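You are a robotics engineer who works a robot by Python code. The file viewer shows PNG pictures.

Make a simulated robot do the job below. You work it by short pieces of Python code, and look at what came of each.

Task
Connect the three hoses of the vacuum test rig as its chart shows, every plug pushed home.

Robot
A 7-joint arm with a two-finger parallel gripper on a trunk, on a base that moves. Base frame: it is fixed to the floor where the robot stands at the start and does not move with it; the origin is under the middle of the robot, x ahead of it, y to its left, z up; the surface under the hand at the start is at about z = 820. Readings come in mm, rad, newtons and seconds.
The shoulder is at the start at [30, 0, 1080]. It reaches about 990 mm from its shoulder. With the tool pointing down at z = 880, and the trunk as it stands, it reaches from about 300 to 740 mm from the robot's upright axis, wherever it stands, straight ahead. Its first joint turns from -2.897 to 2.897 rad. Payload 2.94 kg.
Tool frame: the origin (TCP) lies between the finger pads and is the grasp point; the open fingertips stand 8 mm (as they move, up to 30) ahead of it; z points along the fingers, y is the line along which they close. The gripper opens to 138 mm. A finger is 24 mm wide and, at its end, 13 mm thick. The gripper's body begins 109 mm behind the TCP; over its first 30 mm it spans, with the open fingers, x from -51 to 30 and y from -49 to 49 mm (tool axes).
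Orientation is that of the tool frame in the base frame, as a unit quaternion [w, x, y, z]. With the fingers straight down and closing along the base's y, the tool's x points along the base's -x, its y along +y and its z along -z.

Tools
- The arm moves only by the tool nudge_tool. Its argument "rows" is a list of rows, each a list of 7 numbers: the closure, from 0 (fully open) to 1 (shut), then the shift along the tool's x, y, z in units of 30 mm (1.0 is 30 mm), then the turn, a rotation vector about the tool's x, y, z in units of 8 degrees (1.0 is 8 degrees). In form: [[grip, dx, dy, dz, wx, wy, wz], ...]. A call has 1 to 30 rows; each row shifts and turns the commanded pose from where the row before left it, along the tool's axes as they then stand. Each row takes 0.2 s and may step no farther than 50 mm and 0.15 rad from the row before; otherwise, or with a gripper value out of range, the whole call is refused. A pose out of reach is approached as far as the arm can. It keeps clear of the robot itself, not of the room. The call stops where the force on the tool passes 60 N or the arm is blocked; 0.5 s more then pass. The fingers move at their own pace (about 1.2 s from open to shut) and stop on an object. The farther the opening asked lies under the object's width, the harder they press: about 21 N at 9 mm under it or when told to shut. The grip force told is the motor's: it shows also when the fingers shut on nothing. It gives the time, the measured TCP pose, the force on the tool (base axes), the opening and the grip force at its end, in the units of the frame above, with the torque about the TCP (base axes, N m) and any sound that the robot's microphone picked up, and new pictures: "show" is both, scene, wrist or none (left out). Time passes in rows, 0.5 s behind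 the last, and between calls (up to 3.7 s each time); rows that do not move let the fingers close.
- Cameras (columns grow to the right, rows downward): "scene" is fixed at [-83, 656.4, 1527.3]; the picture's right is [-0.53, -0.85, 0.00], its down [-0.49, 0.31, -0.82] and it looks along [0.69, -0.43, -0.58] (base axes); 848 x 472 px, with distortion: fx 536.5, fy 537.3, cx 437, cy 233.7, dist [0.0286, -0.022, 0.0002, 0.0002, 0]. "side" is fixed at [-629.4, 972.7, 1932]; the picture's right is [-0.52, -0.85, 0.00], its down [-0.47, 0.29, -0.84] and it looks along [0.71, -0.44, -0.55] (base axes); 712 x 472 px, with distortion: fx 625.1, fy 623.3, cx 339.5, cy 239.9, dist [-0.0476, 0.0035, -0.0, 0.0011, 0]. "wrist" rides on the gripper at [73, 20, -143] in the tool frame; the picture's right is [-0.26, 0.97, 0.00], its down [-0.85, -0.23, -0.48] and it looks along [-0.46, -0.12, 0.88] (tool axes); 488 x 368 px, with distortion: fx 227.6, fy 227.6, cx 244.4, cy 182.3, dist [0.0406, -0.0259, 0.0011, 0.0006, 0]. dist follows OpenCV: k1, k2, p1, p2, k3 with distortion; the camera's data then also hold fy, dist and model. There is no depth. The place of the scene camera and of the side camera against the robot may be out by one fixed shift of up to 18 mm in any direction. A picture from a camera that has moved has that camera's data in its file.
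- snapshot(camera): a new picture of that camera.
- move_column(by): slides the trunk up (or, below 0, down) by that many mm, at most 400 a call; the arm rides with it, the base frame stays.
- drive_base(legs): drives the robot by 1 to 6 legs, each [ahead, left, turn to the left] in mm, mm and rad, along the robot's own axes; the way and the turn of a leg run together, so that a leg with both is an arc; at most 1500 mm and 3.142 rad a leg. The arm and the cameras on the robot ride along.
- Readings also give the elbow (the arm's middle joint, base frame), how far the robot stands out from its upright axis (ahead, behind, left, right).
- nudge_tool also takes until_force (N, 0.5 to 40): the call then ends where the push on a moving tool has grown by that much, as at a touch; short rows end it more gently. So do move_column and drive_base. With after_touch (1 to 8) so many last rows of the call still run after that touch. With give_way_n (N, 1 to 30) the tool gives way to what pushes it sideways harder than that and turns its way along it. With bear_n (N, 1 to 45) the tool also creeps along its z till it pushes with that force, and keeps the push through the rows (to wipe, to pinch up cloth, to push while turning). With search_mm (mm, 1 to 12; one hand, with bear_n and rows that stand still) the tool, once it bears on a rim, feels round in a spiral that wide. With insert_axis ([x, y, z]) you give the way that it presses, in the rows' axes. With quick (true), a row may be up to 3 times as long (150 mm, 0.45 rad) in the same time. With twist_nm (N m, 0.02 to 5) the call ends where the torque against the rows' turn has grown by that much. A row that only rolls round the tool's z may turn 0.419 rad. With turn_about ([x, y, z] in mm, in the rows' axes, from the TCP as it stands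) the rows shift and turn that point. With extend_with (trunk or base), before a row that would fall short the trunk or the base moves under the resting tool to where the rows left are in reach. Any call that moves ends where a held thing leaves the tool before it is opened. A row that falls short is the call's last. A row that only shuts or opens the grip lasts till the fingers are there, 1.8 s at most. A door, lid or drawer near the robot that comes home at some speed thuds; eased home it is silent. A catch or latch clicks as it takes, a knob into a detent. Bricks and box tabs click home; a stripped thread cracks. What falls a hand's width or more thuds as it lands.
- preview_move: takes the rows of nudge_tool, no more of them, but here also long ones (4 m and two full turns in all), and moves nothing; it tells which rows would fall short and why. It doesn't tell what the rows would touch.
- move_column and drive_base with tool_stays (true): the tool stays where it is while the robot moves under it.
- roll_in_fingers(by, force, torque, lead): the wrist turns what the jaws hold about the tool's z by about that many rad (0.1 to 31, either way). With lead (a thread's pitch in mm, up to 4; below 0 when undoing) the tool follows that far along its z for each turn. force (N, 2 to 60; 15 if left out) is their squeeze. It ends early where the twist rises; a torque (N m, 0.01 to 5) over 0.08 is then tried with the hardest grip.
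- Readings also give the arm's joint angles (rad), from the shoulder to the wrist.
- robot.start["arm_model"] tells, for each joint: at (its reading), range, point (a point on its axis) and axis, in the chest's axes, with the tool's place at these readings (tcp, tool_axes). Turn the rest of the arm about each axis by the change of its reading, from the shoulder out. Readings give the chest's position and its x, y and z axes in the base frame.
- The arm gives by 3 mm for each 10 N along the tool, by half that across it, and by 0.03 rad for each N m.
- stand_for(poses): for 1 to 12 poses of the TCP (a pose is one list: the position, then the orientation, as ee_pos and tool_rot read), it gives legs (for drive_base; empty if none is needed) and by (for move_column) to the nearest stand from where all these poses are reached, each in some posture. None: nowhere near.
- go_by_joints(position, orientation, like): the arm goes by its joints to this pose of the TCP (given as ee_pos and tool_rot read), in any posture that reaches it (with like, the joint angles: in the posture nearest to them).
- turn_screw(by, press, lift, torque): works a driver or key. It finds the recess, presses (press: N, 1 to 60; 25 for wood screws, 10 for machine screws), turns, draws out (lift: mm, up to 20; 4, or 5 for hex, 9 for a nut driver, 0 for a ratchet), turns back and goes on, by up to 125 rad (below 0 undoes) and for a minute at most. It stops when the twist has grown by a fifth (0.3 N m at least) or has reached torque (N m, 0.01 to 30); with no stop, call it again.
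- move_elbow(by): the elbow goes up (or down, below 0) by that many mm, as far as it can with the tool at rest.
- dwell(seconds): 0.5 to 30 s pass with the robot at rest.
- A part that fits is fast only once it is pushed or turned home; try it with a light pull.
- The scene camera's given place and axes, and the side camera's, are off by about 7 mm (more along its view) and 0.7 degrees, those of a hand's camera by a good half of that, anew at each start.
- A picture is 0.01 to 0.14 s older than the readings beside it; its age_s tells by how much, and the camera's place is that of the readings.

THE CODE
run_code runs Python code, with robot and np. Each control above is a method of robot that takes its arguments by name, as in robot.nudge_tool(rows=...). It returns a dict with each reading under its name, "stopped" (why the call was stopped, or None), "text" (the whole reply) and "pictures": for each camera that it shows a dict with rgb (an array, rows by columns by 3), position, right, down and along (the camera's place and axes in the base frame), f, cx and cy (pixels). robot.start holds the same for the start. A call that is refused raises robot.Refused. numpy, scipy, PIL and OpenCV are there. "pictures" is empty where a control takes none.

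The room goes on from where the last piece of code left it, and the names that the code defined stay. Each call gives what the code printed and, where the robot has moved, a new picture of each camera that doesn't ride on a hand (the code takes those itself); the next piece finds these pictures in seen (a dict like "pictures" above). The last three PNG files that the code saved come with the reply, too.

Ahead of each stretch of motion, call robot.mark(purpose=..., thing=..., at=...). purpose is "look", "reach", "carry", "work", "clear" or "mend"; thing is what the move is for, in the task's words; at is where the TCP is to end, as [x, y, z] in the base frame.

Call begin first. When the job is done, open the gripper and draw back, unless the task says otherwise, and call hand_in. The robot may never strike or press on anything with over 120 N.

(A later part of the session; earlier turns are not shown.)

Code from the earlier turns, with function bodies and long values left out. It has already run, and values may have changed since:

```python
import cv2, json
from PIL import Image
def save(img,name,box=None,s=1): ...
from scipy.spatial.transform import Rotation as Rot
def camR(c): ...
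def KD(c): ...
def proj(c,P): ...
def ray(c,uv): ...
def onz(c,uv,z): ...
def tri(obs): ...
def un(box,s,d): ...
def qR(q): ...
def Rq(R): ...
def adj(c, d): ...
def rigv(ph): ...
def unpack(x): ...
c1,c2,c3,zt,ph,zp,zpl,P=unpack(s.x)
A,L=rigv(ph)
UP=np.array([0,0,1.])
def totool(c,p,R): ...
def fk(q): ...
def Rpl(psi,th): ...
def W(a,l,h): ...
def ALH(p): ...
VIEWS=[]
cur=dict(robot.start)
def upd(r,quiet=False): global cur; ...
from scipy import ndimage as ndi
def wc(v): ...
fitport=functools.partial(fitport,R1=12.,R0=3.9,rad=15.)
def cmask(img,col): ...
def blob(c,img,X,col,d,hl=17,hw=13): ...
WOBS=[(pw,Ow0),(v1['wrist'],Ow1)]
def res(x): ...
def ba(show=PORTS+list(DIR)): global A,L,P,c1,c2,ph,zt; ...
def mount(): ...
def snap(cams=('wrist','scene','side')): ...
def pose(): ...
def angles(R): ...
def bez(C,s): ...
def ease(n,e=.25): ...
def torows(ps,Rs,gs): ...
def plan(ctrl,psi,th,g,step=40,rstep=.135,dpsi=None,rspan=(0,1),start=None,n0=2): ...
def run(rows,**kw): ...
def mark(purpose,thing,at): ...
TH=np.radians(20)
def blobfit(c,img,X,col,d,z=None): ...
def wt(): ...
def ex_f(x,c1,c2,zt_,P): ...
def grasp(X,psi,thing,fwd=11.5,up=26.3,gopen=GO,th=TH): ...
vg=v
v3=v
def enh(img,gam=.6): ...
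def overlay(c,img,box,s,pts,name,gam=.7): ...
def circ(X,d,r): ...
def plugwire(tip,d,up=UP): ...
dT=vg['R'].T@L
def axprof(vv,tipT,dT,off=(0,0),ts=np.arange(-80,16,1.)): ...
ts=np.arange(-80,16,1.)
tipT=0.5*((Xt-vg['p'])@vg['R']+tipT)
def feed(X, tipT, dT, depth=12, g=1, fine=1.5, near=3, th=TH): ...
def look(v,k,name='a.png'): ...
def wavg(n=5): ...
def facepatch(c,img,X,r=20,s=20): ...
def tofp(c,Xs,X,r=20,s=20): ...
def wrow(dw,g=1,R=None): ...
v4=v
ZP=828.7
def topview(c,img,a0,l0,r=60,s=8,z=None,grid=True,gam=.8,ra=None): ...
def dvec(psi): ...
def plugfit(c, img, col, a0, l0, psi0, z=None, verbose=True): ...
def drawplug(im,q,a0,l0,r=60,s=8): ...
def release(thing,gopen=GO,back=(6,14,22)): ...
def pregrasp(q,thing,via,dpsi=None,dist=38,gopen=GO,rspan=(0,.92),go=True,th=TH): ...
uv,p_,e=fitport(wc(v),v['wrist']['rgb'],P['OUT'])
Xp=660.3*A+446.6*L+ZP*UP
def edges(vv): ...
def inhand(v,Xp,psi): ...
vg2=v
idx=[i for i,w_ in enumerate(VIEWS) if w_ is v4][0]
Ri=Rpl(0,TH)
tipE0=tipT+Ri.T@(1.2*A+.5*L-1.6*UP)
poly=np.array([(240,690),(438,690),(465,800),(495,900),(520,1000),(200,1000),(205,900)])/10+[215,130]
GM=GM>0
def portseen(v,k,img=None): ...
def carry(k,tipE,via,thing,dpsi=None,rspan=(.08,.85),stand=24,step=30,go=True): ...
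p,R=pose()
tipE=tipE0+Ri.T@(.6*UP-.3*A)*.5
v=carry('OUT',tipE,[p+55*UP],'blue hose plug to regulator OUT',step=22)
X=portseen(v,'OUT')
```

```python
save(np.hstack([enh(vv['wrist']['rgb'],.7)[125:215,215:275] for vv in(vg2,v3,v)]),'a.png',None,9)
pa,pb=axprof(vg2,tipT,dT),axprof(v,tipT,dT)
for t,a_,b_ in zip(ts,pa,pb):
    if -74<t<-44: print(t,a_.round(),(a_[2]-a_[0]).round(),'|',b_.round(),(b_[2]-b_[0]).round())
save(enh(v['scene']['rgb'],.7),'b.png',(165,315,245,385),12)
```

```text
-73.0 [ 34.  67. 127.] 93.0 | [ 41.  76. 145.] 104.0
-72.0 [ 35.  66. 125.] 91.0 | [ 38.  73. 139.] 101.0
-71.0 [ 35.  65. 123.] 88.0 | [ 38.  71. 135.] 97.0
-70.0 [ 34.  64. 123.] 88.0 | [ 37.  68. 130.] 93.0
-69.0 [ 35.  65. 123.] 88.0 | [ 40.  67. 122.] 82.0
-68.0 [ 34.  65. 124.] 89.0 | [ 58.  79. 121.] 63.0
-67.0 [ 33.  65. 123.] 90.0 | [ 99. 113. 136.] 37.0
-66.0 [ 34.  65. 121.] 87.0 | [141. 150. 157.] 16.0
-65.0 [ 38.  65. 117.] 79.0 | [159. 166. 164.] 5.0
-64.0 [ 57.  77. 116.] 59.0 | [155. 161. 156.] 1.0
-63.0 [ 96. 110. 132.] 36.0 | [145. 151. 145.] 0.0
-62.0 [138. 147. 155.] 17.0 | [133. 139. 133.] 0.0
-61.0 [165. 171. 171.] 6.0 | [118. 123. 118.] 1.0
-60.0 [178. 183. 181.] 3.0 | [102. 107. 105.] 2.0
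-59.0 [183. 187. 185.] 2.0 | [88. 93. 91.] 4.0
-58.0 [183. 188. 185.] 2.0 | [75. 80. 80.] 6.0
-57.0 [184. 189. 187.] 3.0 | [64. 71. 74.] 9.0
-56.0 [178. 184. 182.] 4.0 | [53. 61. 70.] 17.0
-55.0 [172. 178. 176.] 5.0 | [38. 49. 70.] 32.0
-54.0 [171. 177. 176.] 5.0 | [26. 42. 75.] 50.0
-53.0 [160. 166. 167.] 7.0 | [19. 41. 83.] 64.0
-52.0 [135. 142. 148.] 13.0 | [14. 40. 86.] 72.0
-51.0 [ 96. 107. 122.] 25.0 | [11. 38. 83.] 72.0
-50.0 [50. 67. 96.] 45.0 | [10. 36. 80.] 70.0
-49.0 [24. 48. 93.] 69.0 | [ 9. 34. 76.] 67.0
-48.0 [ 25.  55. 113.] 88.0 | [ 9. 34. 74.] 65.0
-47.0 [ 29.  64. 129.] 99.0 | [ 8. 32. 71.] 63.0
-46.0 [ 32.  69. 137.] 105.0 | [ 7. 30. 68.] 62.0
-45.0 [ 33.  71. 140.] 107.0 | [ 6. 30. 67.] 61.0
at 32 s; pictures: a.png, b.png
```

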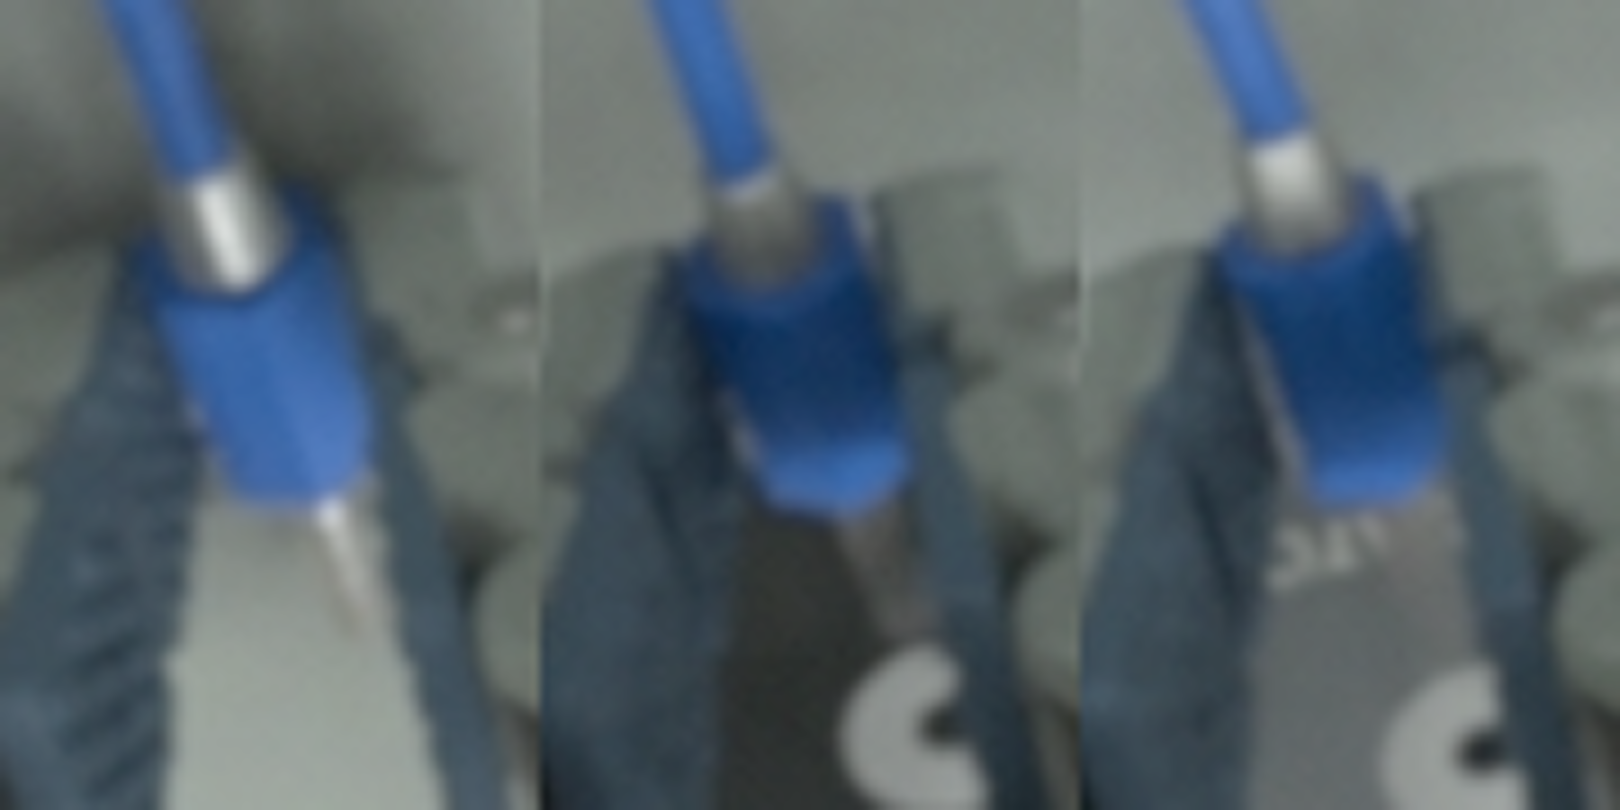

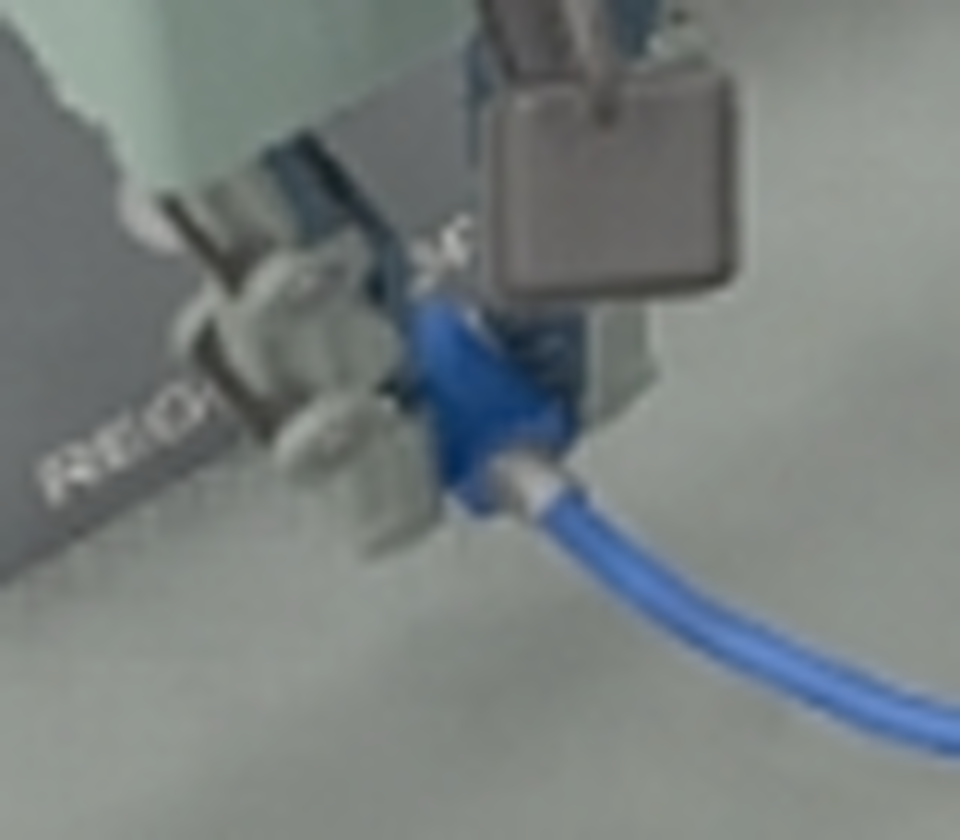

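```python
def avg(cam,n=10): return np.mean([robot.snapshot(camera=cam)['pictures'][cam]['rgb'].astype(float) for i in range(n)],0)
ws=avg('wrist',12); ss=avg('scene',6); sds=avg('side',6)
def stretch(img,lo,hi): return np.clip((img-lo)*255/(hi-lo),0,255).astype(np.uint8)
print(ws[185:200,240:260].mean(2).round())
save(stretch(ws,50,110)[165:220,230:275],'a.png',None,18)
save(stretch(ss,10,170),'b.png',(185,325,230,370),20)
save(stretch(sds,10,170),'c.png',(178,295,218,335),22)
```

```text
[[ 99.  85.  92. 107. 104.  86.  82.  90.  91.  85.  81.  81.  83.  84.  82.  81.  78.  69.  58.  54.]
 [104.  93.  96. 110. 108.  93.  82.  81.  82.  82.  79.  80.  81.  82.  81.  78.  73.  64.  56.  53.]
 [103.  96.  99. 108. 105.  92.  79.  73.  74.  76.  77.  78.  79.  80.  80.  77.  72.  63.  55.  52.]
 [ 95.  88.  87.  90.  87.  79.  72.  69.  70.  73.  75.  76.  78.  79.  78.  78.  74.  65.  55.  52.]
 [ 81.  76.  74.  73.  71.  69.  67.  68.  69.  71.  73.  75.  76.  77.  77.  78.  75.  67.  58.  52.]
 [ 73.  71.  70.  70.  69.  68.  68.  68.  69.  71.  73.  73.  75.  76.  77.  77.  76.  69.  58.  53.]
 [ 70.  70.  71.  70.  70.  69.  68.  68.  69.  69.  71.  73.  75.  76.  77.  77.  76.  71.  61.  55.]
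 [ 71.  71.  71.  71.  70.  69.  69.  69.  68.  69.  71.  73.  74.  76.  77.  77.  77.  73.  64.  56.]
 [ 70.  71.  71.  71.  71.  70.  70.  70.  69.  69.  70.  72.  74.  75.  77.  77.  77.  75.  66.  57.]
 [ 71.  71.  71.  72.  72.  70.  70.  70.  69.  69.  70.  72.  73.  75.  76.  77.  78.  75.  67.  56.]
 [ 71.  71.  71.  72.  72.  72.  71.  70.  70.  71.  70.  71.  72.  74.  75.  77.  77.  74.  67.  55.]
 [ 71.  71.  71.  72.  72.  72.  72.  71.  71.  71.  70.  72.  72.  73.  75.  77.  76.  75.  68.  56.]
 [ 71.  72.  72.  72.  72.  72.  72.  71.  71.  71.  71.  71.  72.  73.  75.  76.  76.  76.  72.  62.]
 [ 72.  72.  72.  72.  72.  73.  73.  72.  71.  71.  71.  71.  72.  74.  76.  79.  81.  84.  85.  79.]
 [ 73.  73.  73.  73.  73.  73.  73.  73.  72.  72.  71.  72.  74.  78.  83.  90.  97. 103. 106. 103.]]
at 32 s; pictures: a.png, b.png, c.png
```

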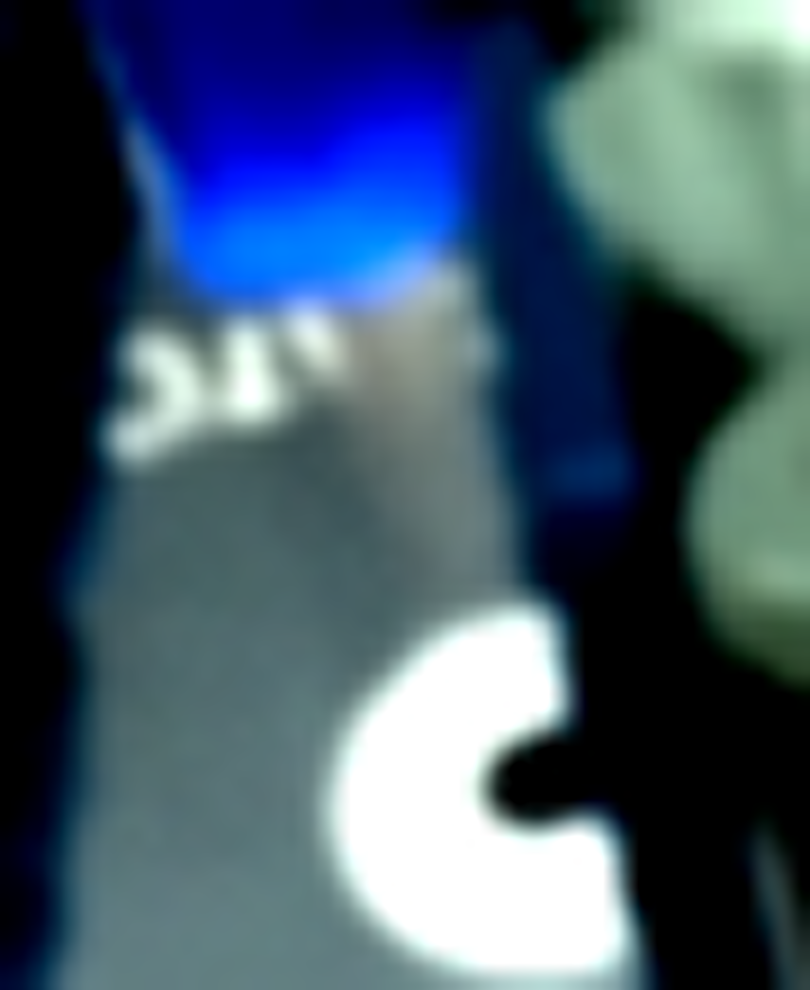

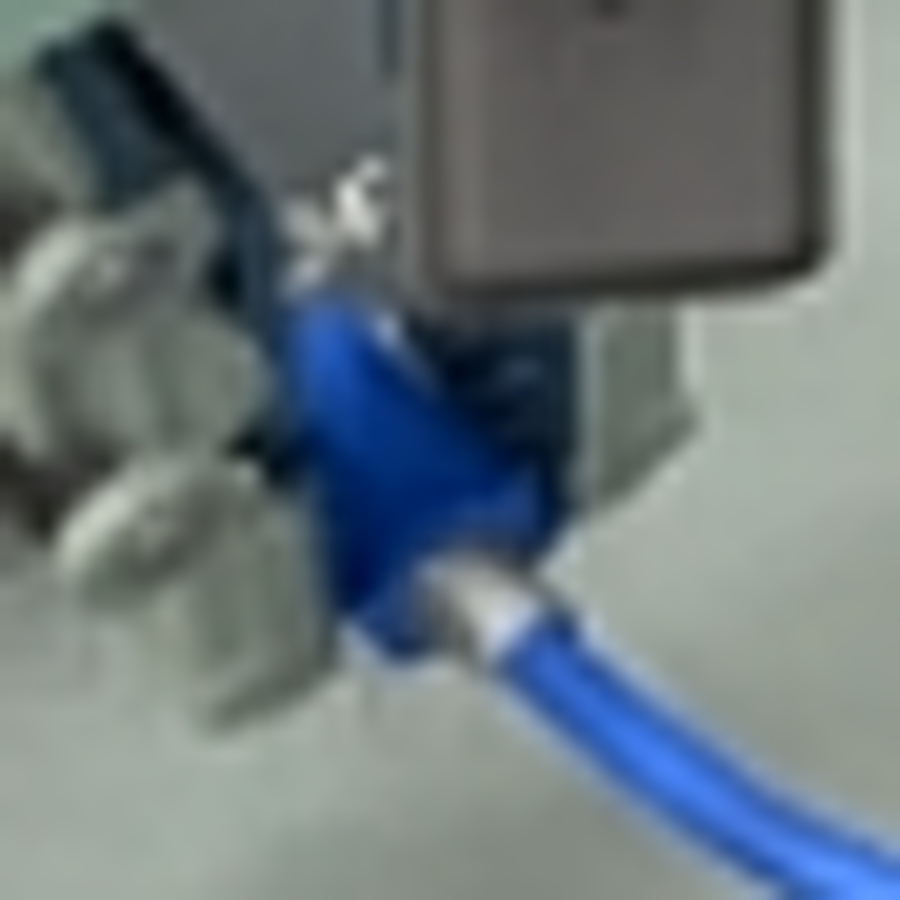

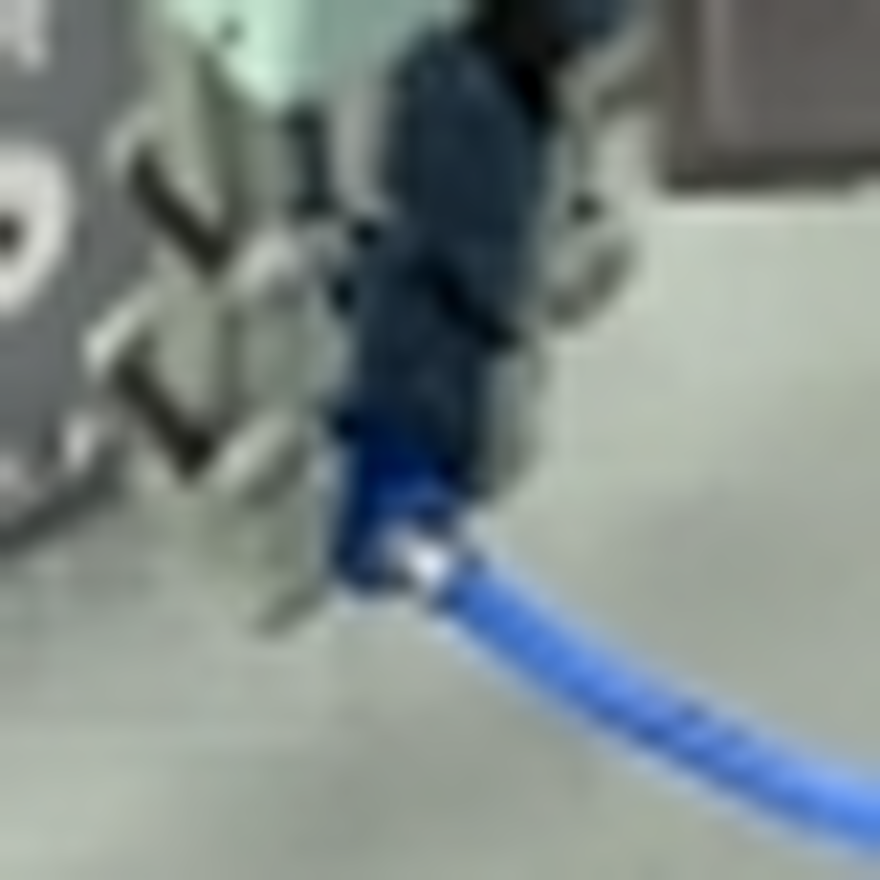

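```python
v5=v
def plugparts(C,d,roll):
    n=np.cross(UP,d); n/=np.linalg.norm(n); u=np.cross(d,n)
    ring=lambda t,r,k,o=0:np.array([C+t*d+r*(np.cos(q+o)*u+np.sin(q+o)*n) for q in np.arange(k+1)*2*np.pi/k])
    f,b=ring(13,9,6,roll),ring(-13,9,6,roll)
    return [(f,(255,255,0)),(b,(255,255,0))]+[(np.array([f[i],b[i]]),(255,255,0)) for i in range(6)]+[(ring(-13,5,16),(0,255,0)),(ring(-24,5,16),(0,255,0)),(ring(-24,3,16),(0,255,0)),(ring(13,3.3,16),(255,0,0)),(ring(41,3,16),(255,0,0))]
CT=tipE0-42*dT
def show3(v,imgs,C,d,roll,name):
    ims=[]
    for c,img,r,s_ in((wc(v),imgs[0],40,8),(c1,imgs[1],20,16),(c2,imgs[2],16,20)):
        u=proj(c,v['p']+v['R']@CT)[0].astype(int); bx=(u[0]-r*3//4,u[1]-r,u[0]+r*3//4,u[1]+r)
        ims.append(overlay(c,img,bx,s_,plugparts(C,d,roll),None,.6))
    im=np.hstack(ims)
    if name: Image.fromarray(im).save(name)
    return im
a_=show3(v3,[v3[k]['rgb'] for k in('wrist','scene','side')],v3['p']+v3['R']@CT,v3['R']@dT,0,None)
b_=show3(v,[ws,ss,sds],v['p']+v['R']@CT,v['R']@dT,0,None)
Image.fromarray(np.vstack([a_,b_])).save('a.png')
save(stretch(ws,40,130)[165:220,230:275],'b.png',None,14)
```

```text
at 32 s; pictures: a.png, b.png
```

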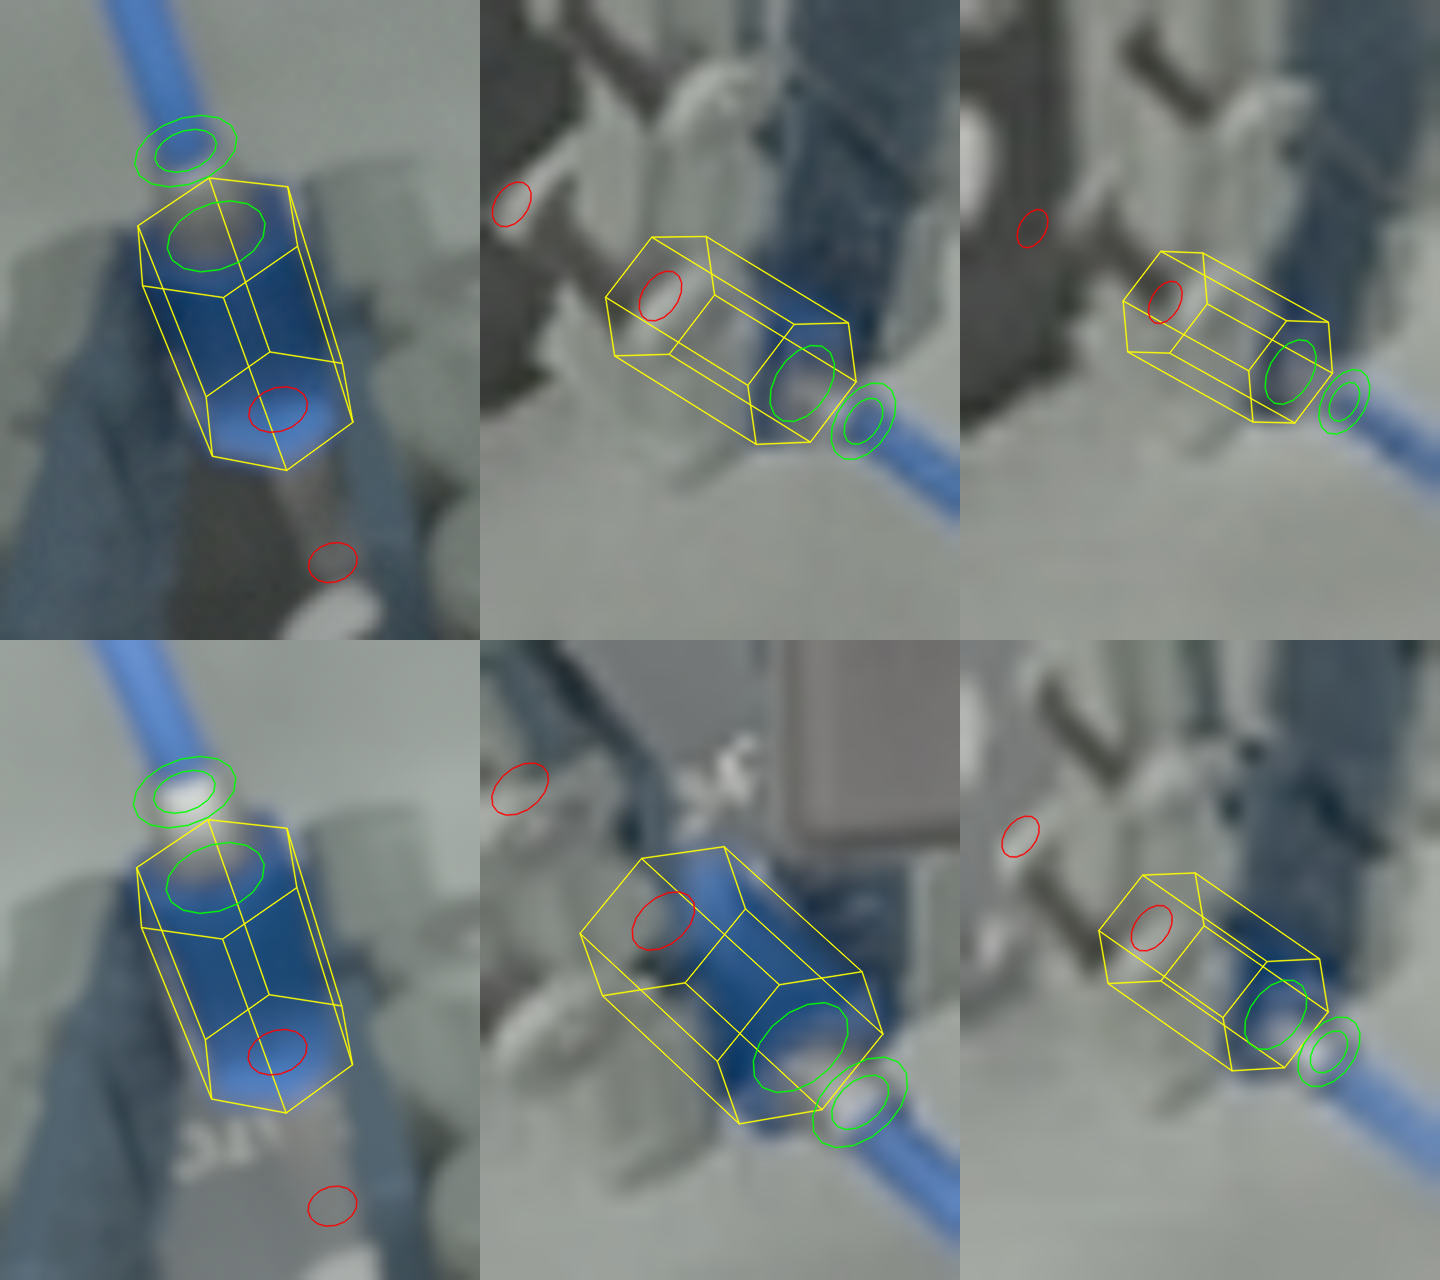

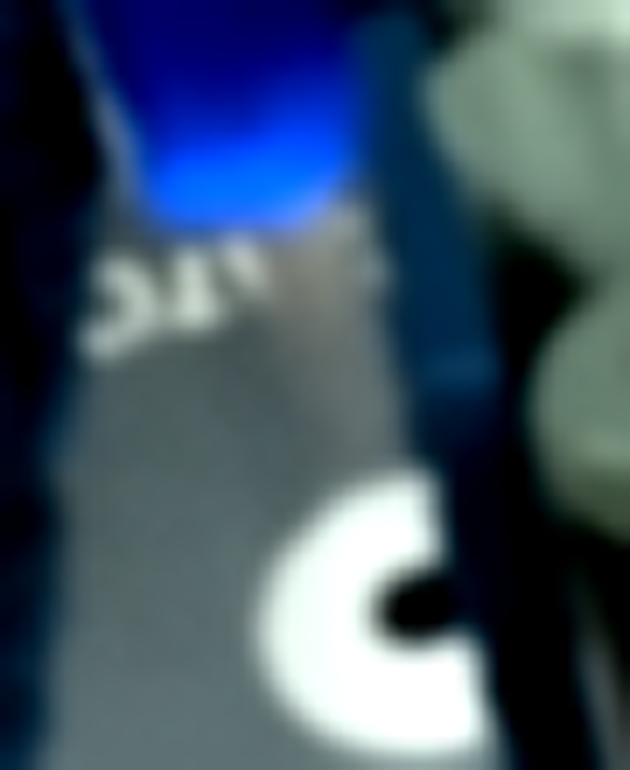

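```python
def ringres(v,img,X,sig=.9,box=(238,185,270,222)):
    c=wc(v); x0,y0,x1,y1=box; S=5
    U,V=np.meshgrid(x0+(np.arange((x1-x0)*S)+.5)/S-.5,y0+(np.arange((y1-y0)*S)+.5)/S-.5); d=ray(c,np.c_[U.ravel(),V.ravel()])
    Q=c['position']+d*(((X-c['position'])@A)/(d@A))[:,None]-X; r=np.linalg.norm(Q,axis=1).reshape(U.shape)
    dn=lambda m: ndi.gaussian_filter(m.astype(float),sig*S).reshape(y1-y0,S,x1-x0,S).mean((1,3))
    return dn(r<12),dn(r<3.9),img.mean(2)[y0:y1,x0:x1]
GM2=GM.copy(); GM2[:203]=False
uv,p_,e=fitport(wc(v),ws,P['OUT'],rad=14.5,mask=GM2); print(p_,e); X=P['OUT']+p_[0]*L+p_[1]*UP
a1,a0,g=ringres(v,ws,X); m=GM2[185:222,238:270]&(ndi.binary_dilation(a1>.2,iterations=2))
co=np.linalg.lstsq(np.c_[np.ones(m.sum()),a1[m],a0[m]],g[m],rcond=None)[0]; mod=co[0]+co[1]*a1+co[2]*a0; print(co)
np.set_printoptions(linewidth=200)
print(np.arange(247,263)); 
for y in range(194,208): print(y,(g-mod)[y-185,9:25].round().astype(int),'|',g[y-185,14:24].round().astype(int))
```

```text
[0.1  0.66 0.97] 0.19737076352547292
[ 84.32  51.33 -97.82]
[247 248 249 250 251 252 253 254 255 256 257 258 259 260 261 262]
194 [-14 -15 -15 -14 -13 -12 -10  -8  -7  -7  -9 -17 -29 -35 -37 -38] | [73 75 76 77 78 75 67 56 49 47]
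195 [-14 -14 -14 -14 -13 -12 -11  -9  -7  -8 -10 -17 -29 -37 -39 -40] | [72 74 75 77 77 74 67 55 48 45]
196 [-13 -14 -13 -14 -13 -12 -11  -9  -8  -8 -10 -16 -28 -37 -40 -42] | [72 73 75 77 76 75 68 56 48 44]
197 [-13 -14 -13 -13 -14 -12 -11  -9  -8  -8  -9 -14 -25 -36 -42 -46] | [72 73 75 76 76 76 72 62 51 45]
198 [-12 -13 -13 -13 -13 -12 -10  -9  -7  -6  -6  -9 -18 -32 -48 -58] | [72 74 76 79 81 84 85 79 67 51]
199 [-12 -12 -13 -13 -13 -10  -8  -5  -2  -2  -4  -6 -14 -33 -59 -78] | [ 74  78  83  90  97 103 106 103  87  62]
200 [-11 -12 -12 -12 -12  -8  -3   0   0  -2  -4  -6 -13 -35 -66 -90] | [ 78  88  99 110 117 121 123 118  98  67]
201 [-10 -11 -12 -12 -10  -6  -2  -1  -2  -3  -5  -5 -12 -34 -67 -92] | [ 88 103 116 124 128 129 130 123 102  69]
202 [ -9 -10 -10 -10  -7  -5  -4  -3  -3  -3  -3  -4  -8 -27 -61 -91] | [103 118 127 131 132 132 132 127 108  74]
203 [ -9  -9  -9  -5  -5  -6  -5  -4  -3  -2  -1  -1  -4 -20 -53 -87] | [117 126 131 133 134 135 134 130 114  80]
204 [ -8  -7  -4  -2  -4  -6  -5  -3  -1   0   0   0  -1 -12 -43 -76] | [125 130 132 134 135 133 129 121 106  76]
205 [ -7  -5  -1  -1  -5  -6  -4  -2  -1  -1  -1   2   5  -2 -23 -51] | [129 131 133 134 131 122 108  95  80  61]
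206 [ -6  -3   0  -3  -6  -6  -4  -2  -2  -3   0   4   4  -1  -9 -22] | [129 132 133 131 121 100  77  60  48  42]
207 [ -5  -1  -1  -5  -7  -6  -4  -2  -4  -4   0  -2  -8 -10  -7  -7] | [130 131 133 128 108  77  49  33  30  33]
at 32 s; pictures: none, as the robot has not moved
```

```python
mark('work','blue hose plug into regulator OUT',v['p']+53*A)
v=run([wrow(4*A),wrow(7*A),wrow(4*A)])
ws=avg('wrist',8); X=P['OUT']+.1*L+.66*UP
im,im2=facepatch(wc(v),ws,X); tp=v['p']+v['R']@tipE
cv2.polylines(im2,[tofp(wc(v),circ(tp,A,3),X).astype(np.int32)],False,(255,0,0),1)
Image.fromarray(np.hstack([im,im2])).save('a.png'); print(ALH(tp)-ALH(X),edges(v))
for k in('WORK','BLOW'): print(k,fitport(wc(v),ws,P[k],rad=14)[1:])
```

```text
t: 33.2
ee_pos: [637.0, 664.7, 894.3]
tool_rot: [0.173, -0.147, 0.974, 0.026]
ft_force: [-0.2, -1.6, -0.7]
moment: [0.01, 0.0, 0.05]
gripper_width: 17.9
grasp_force: 20.8
joint angles: [-0.808, 0.99, -0.539, 1.086, 0.349, 0.85, 0.37]
elbow: [281.1, 435.5, 1253.2]
joints allow a turn about the tool's z of: [2.967, -3.84]
trunk travel left (down, up): [-300.0, 154.0]
robot x, y, heading: [89.7, 147.5, 0.299]
stands out: [693.0, 283.0, 378.0, 283.0]
chest position: [94.5, 149.4, 1079.5]
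chest axes: [[0.9547, 0.2976, -0.0001], [-0.2976, 0.9547, 0.0], [0.0001, 0.0, 1.0]]
ALH [802.97 450.37  72.66] F(alh) [-0.66 -1.47 -0.7 ]
pose ALH [802.53 451.57  71.18] psi,th [ 0.18 20.13] roll 0.12
[-9.6   1.39 -2.52] (np.float64(-67.5), np.float64(-20.75))
WORK (array([ 0.58, -0.59,  0.84]), np.float64(0.1649102073797327))
BLOW (array([ 0.32, -0.57,  0.88]), np.float64(0.1319681776632134))
at 33 s; pictures: scene, side, a.png
```

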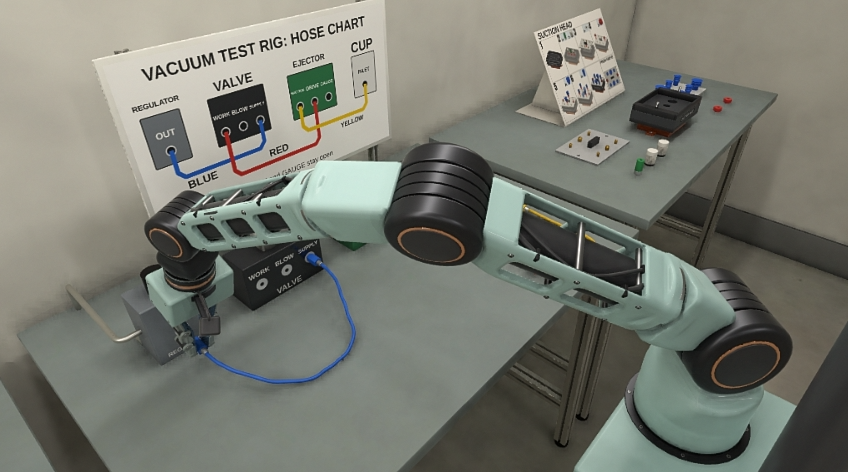

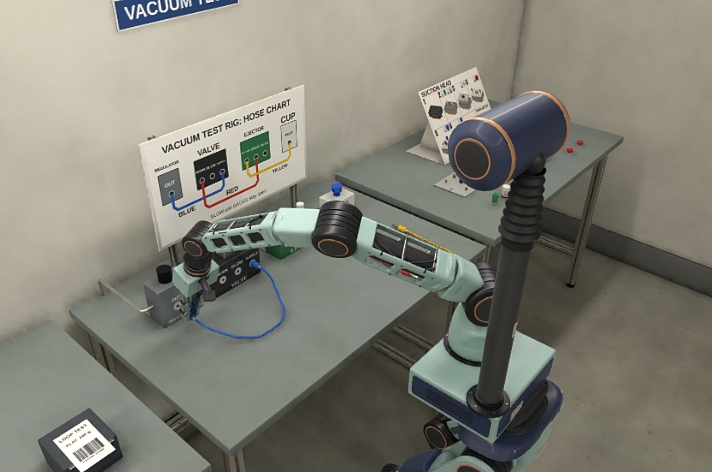

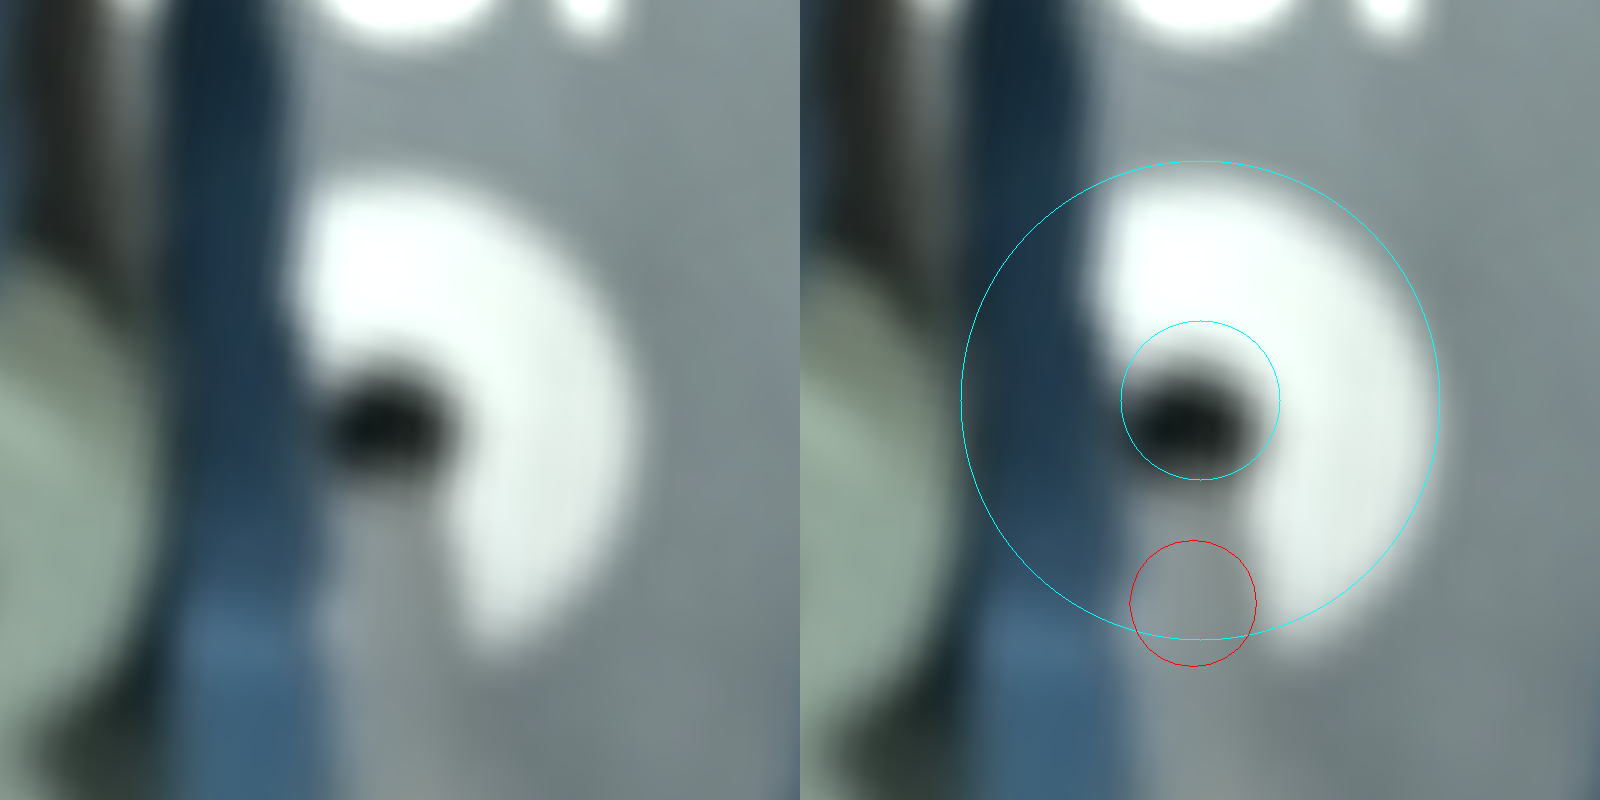

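```python
Xs=X+.6*L-1.25*UP
tipE2=tipE+v['R'].T@(3.9*UP-.7*A-.6*L)
def feed(X,tipT,th,depth=12,fine=1.5,near=2,n0=4,psi=0.):
    p,R=pose(); R1=Rpl(psi,th); t0=p+R@tipT; t1=X-near*A; dist=(t1-t0)@A; lat=(t1-t0)-dist*A
    n=max(n0,int(np.ceil(dist/4.5))); u=np.linspace(0,1,n+1); k=np.clip(u/.75,0,1); k=k*k*(3-2*k); rv=Rot.from_matrix(R.T@R1).as_rotvec()
    Rs=[R@Rot.from_rotvec(rv*j).as_matrix() for j in k]; ps=[t0+dist*A*u[i]+lat*k[i]-Rs[i]@tipT for i in range(n+1)]
    m=int(np.ceil((near+depth)/fine)); return torows(ps,Rs,[1]*n)+[wrow(A*(near+depth)/m,R=R1)]*m
rows=feed(Xs,tipE2,np.radians(13.3))
v=run(rows,until_force=5)
print('tip',ALH(v['p']+v['R']@tipE2)-ALH(Xs),edges(v)); look(v,'OUT')
```

```text
t: 37.0
ee_pos: [660.9, 671.7, 896.6]
tool_rot: [0.111, -0.148, 0.983, 0.018]
ft_force: [1.5, 3.0, -2.1]
moment: [0.0, 0.05, 0.07]
gripper_width: 17.9
grasp_force: 21.1
joint angles: [-0.649, 1.161, -0.489, 0.66, 0.372, 1.178, 0.379]
elbow: [337.6, 429.3, 1195.6]
joints allow a turn about the tool's z of: [2.793, -3.665]
trunk travel left (down, up): [-300.0, 153.0]
robot x, y, heading: [89.8, 147.5, 0.299]
stands out: [719.0, 283.0, 377.0, 283.0]
chest position: [94.7, 149.7, 1079.5]
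chest axes: [[0.9547, 0.2975, -0.0004], [-0.2975, 0.9547, -0.0003], [0.0003, 0.0004, 1.0]]
stopped in row 14: the force on the tool changed by as much as was asked; the commanded pose now lies on the row's line, as far along as the tool got
ALH [827.88 450.1   74.96] F(alh) [ 2.31  2.43 -2.1 ]
pose ALH [828.45 451.52  75.78] psi,th [ 0.28 12.81] roll 0.15
tip [12.4   0.25  0.54] (np.float64(-66.75), np.float64(-21.75))
at 37 s; pictures: scene, side, a.png
```

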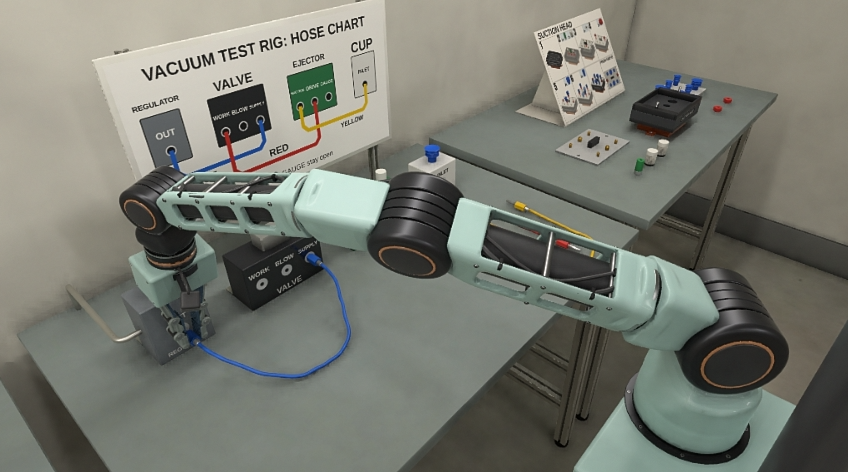

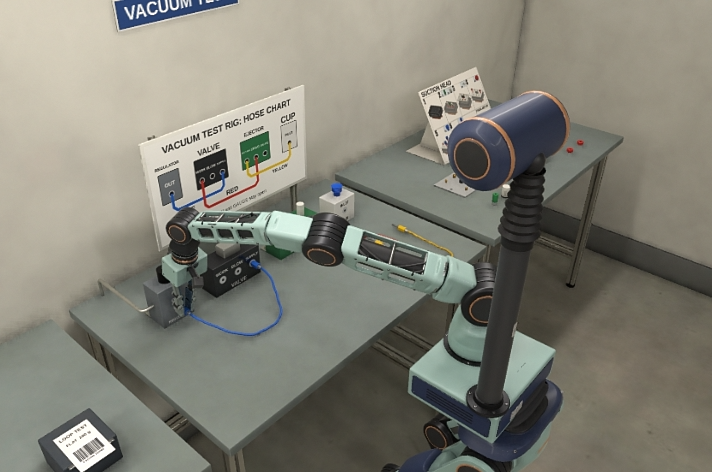

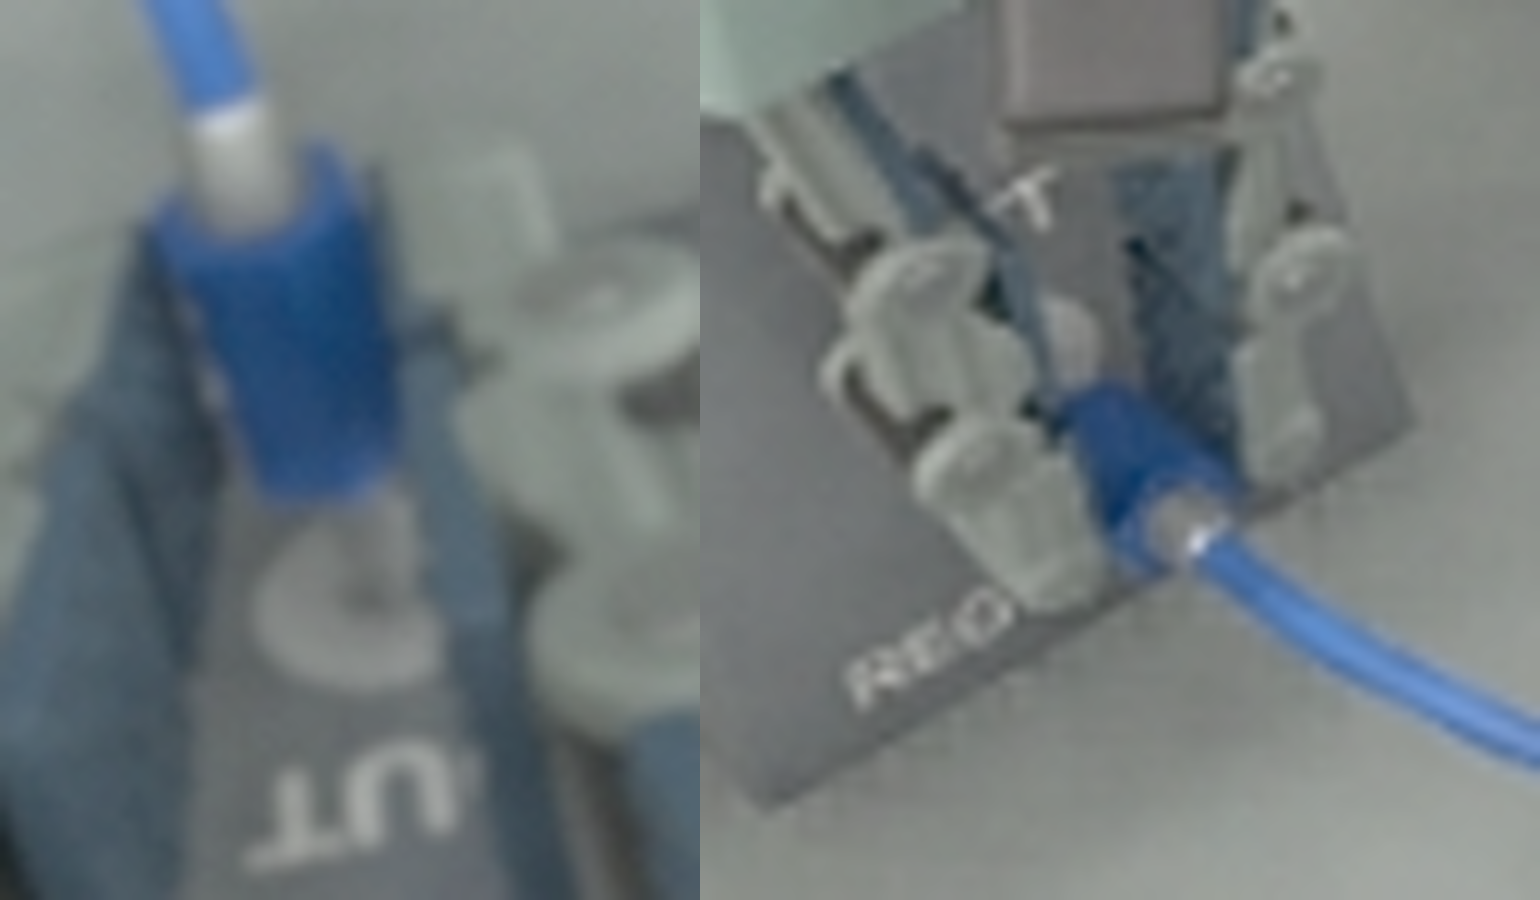

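```python
def pushrows(dist,corr=np.zeros(3),dth=0.,fine=1.5,pivot=np.array([0,0,27.])):
    p,R=pose(); n=int(np.ceil(dist/fine)); u=np.linspace(0,1,n+1); k=np.clip(u*n/4,0,1); ps0,th0=angles(R)
    Rs=[Rot.from_rotvec(-L*np.radians(dth)*j).as_matrix()@R for j in np.clip(u*n/8,0,1)]
    ps=[p+R@pivot+dist*A*u[i]+corr*k[i]-Rs[i]@pivot for i in range(n+1)]
    return torows(ps,Rs,[1]*n),np.degrees(angles(Rs[-1]))
for dth in(0,2,4):
    rows,an=pushrows(24,.5*L-.7*UP,dth); print(an,robot.preview_move(rows=rows)['text'])
q=cur['joint angles']; tp_,R_,pts=fk(q); print(np.linalg.norm(pts[5]-pts[1]),pts[5]-pts[1])
```

```text
[ 0.28 12.81] every row is in reach
[ 0.28 14.81] every row is in reach
[ 0.29 16.81] every row is in reach
693.9379695900576 [605.62 328.62  82.33]
at 37 s; pictures: scene, side
```

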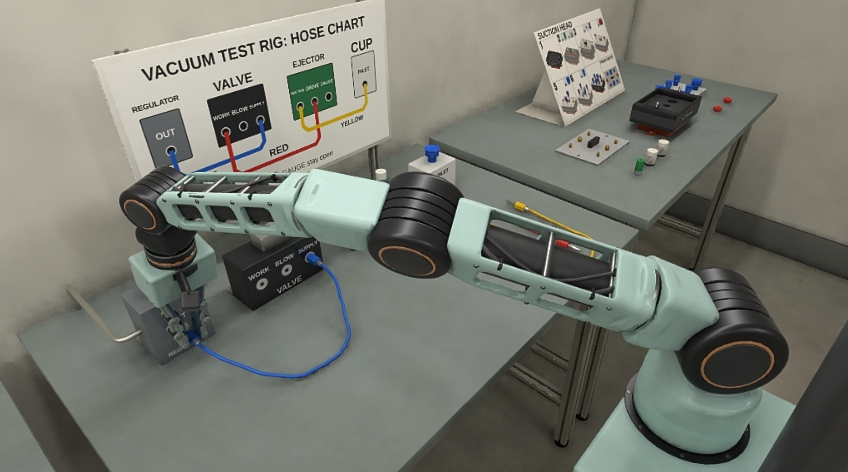

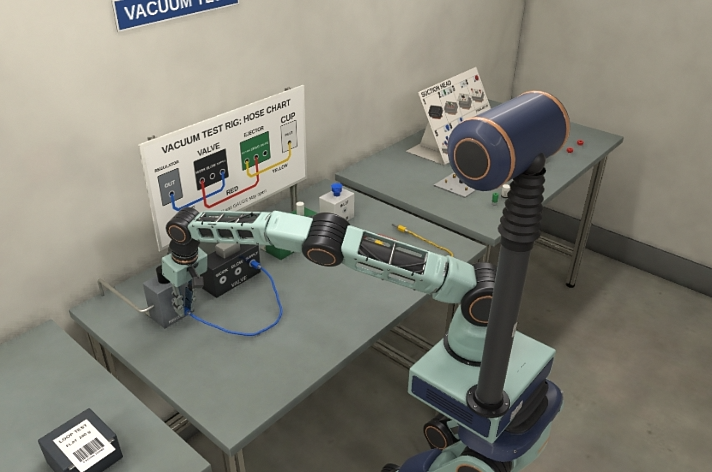

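```python
rows,an=pushrows(24,.5*L-.7*UP,2.5)
v=run(rows,until_force=15)
print('tip',ALH(v['p']+v['R']@tipE2)-ALH(Xs),edges(v)); look(v,'OUT')
```

```text
t: 40.5
ee_pos: [676.9, 676.3, 896.4]
tool_rot: [0.127, -0.145, 0.981, 0.02]
ft_force: [-8.3, -3.7, -2.9]
moment: [-0.06, 0.3, 0.0]
gripper_width: 17.9
grasp_force: 21.7
joint angles: [-0.621, 1.215, -0.494, 0.553, 0.365, 1.192, 0.4]
elbow: [346.0, 426.0, 1173.9]
joints allow a turn about the tool's z of: [2.618, -3.491]
trunk travel left (down, up): [-300.0, 153.0]
robot x, y, heading: [89.7, 147.5, 0.299]
stands out: [733.0, 283.0, 377.0, 283.0]
chest position: [94.0, 149.4, 1079.5]
chest axes: [[0.9547, 0.2977, 0.0005], [-0.2977, 0.9547, -0.0002], [-0.0005, 0.0, 1.0]]
heard: snap
ALH [844.52 449.84  74.76] F(alh) [-9.02 -1.12 -2.9 ]
pose ALH [845.59 451.42  74.35] psi,th [ 0.06 14.86] roll 0.07
tip [30.53 -0.09  0.94] (np.float64(-66.75), np.float64(-21.75))
at 40 s; pictures: scene, side, a.png
```

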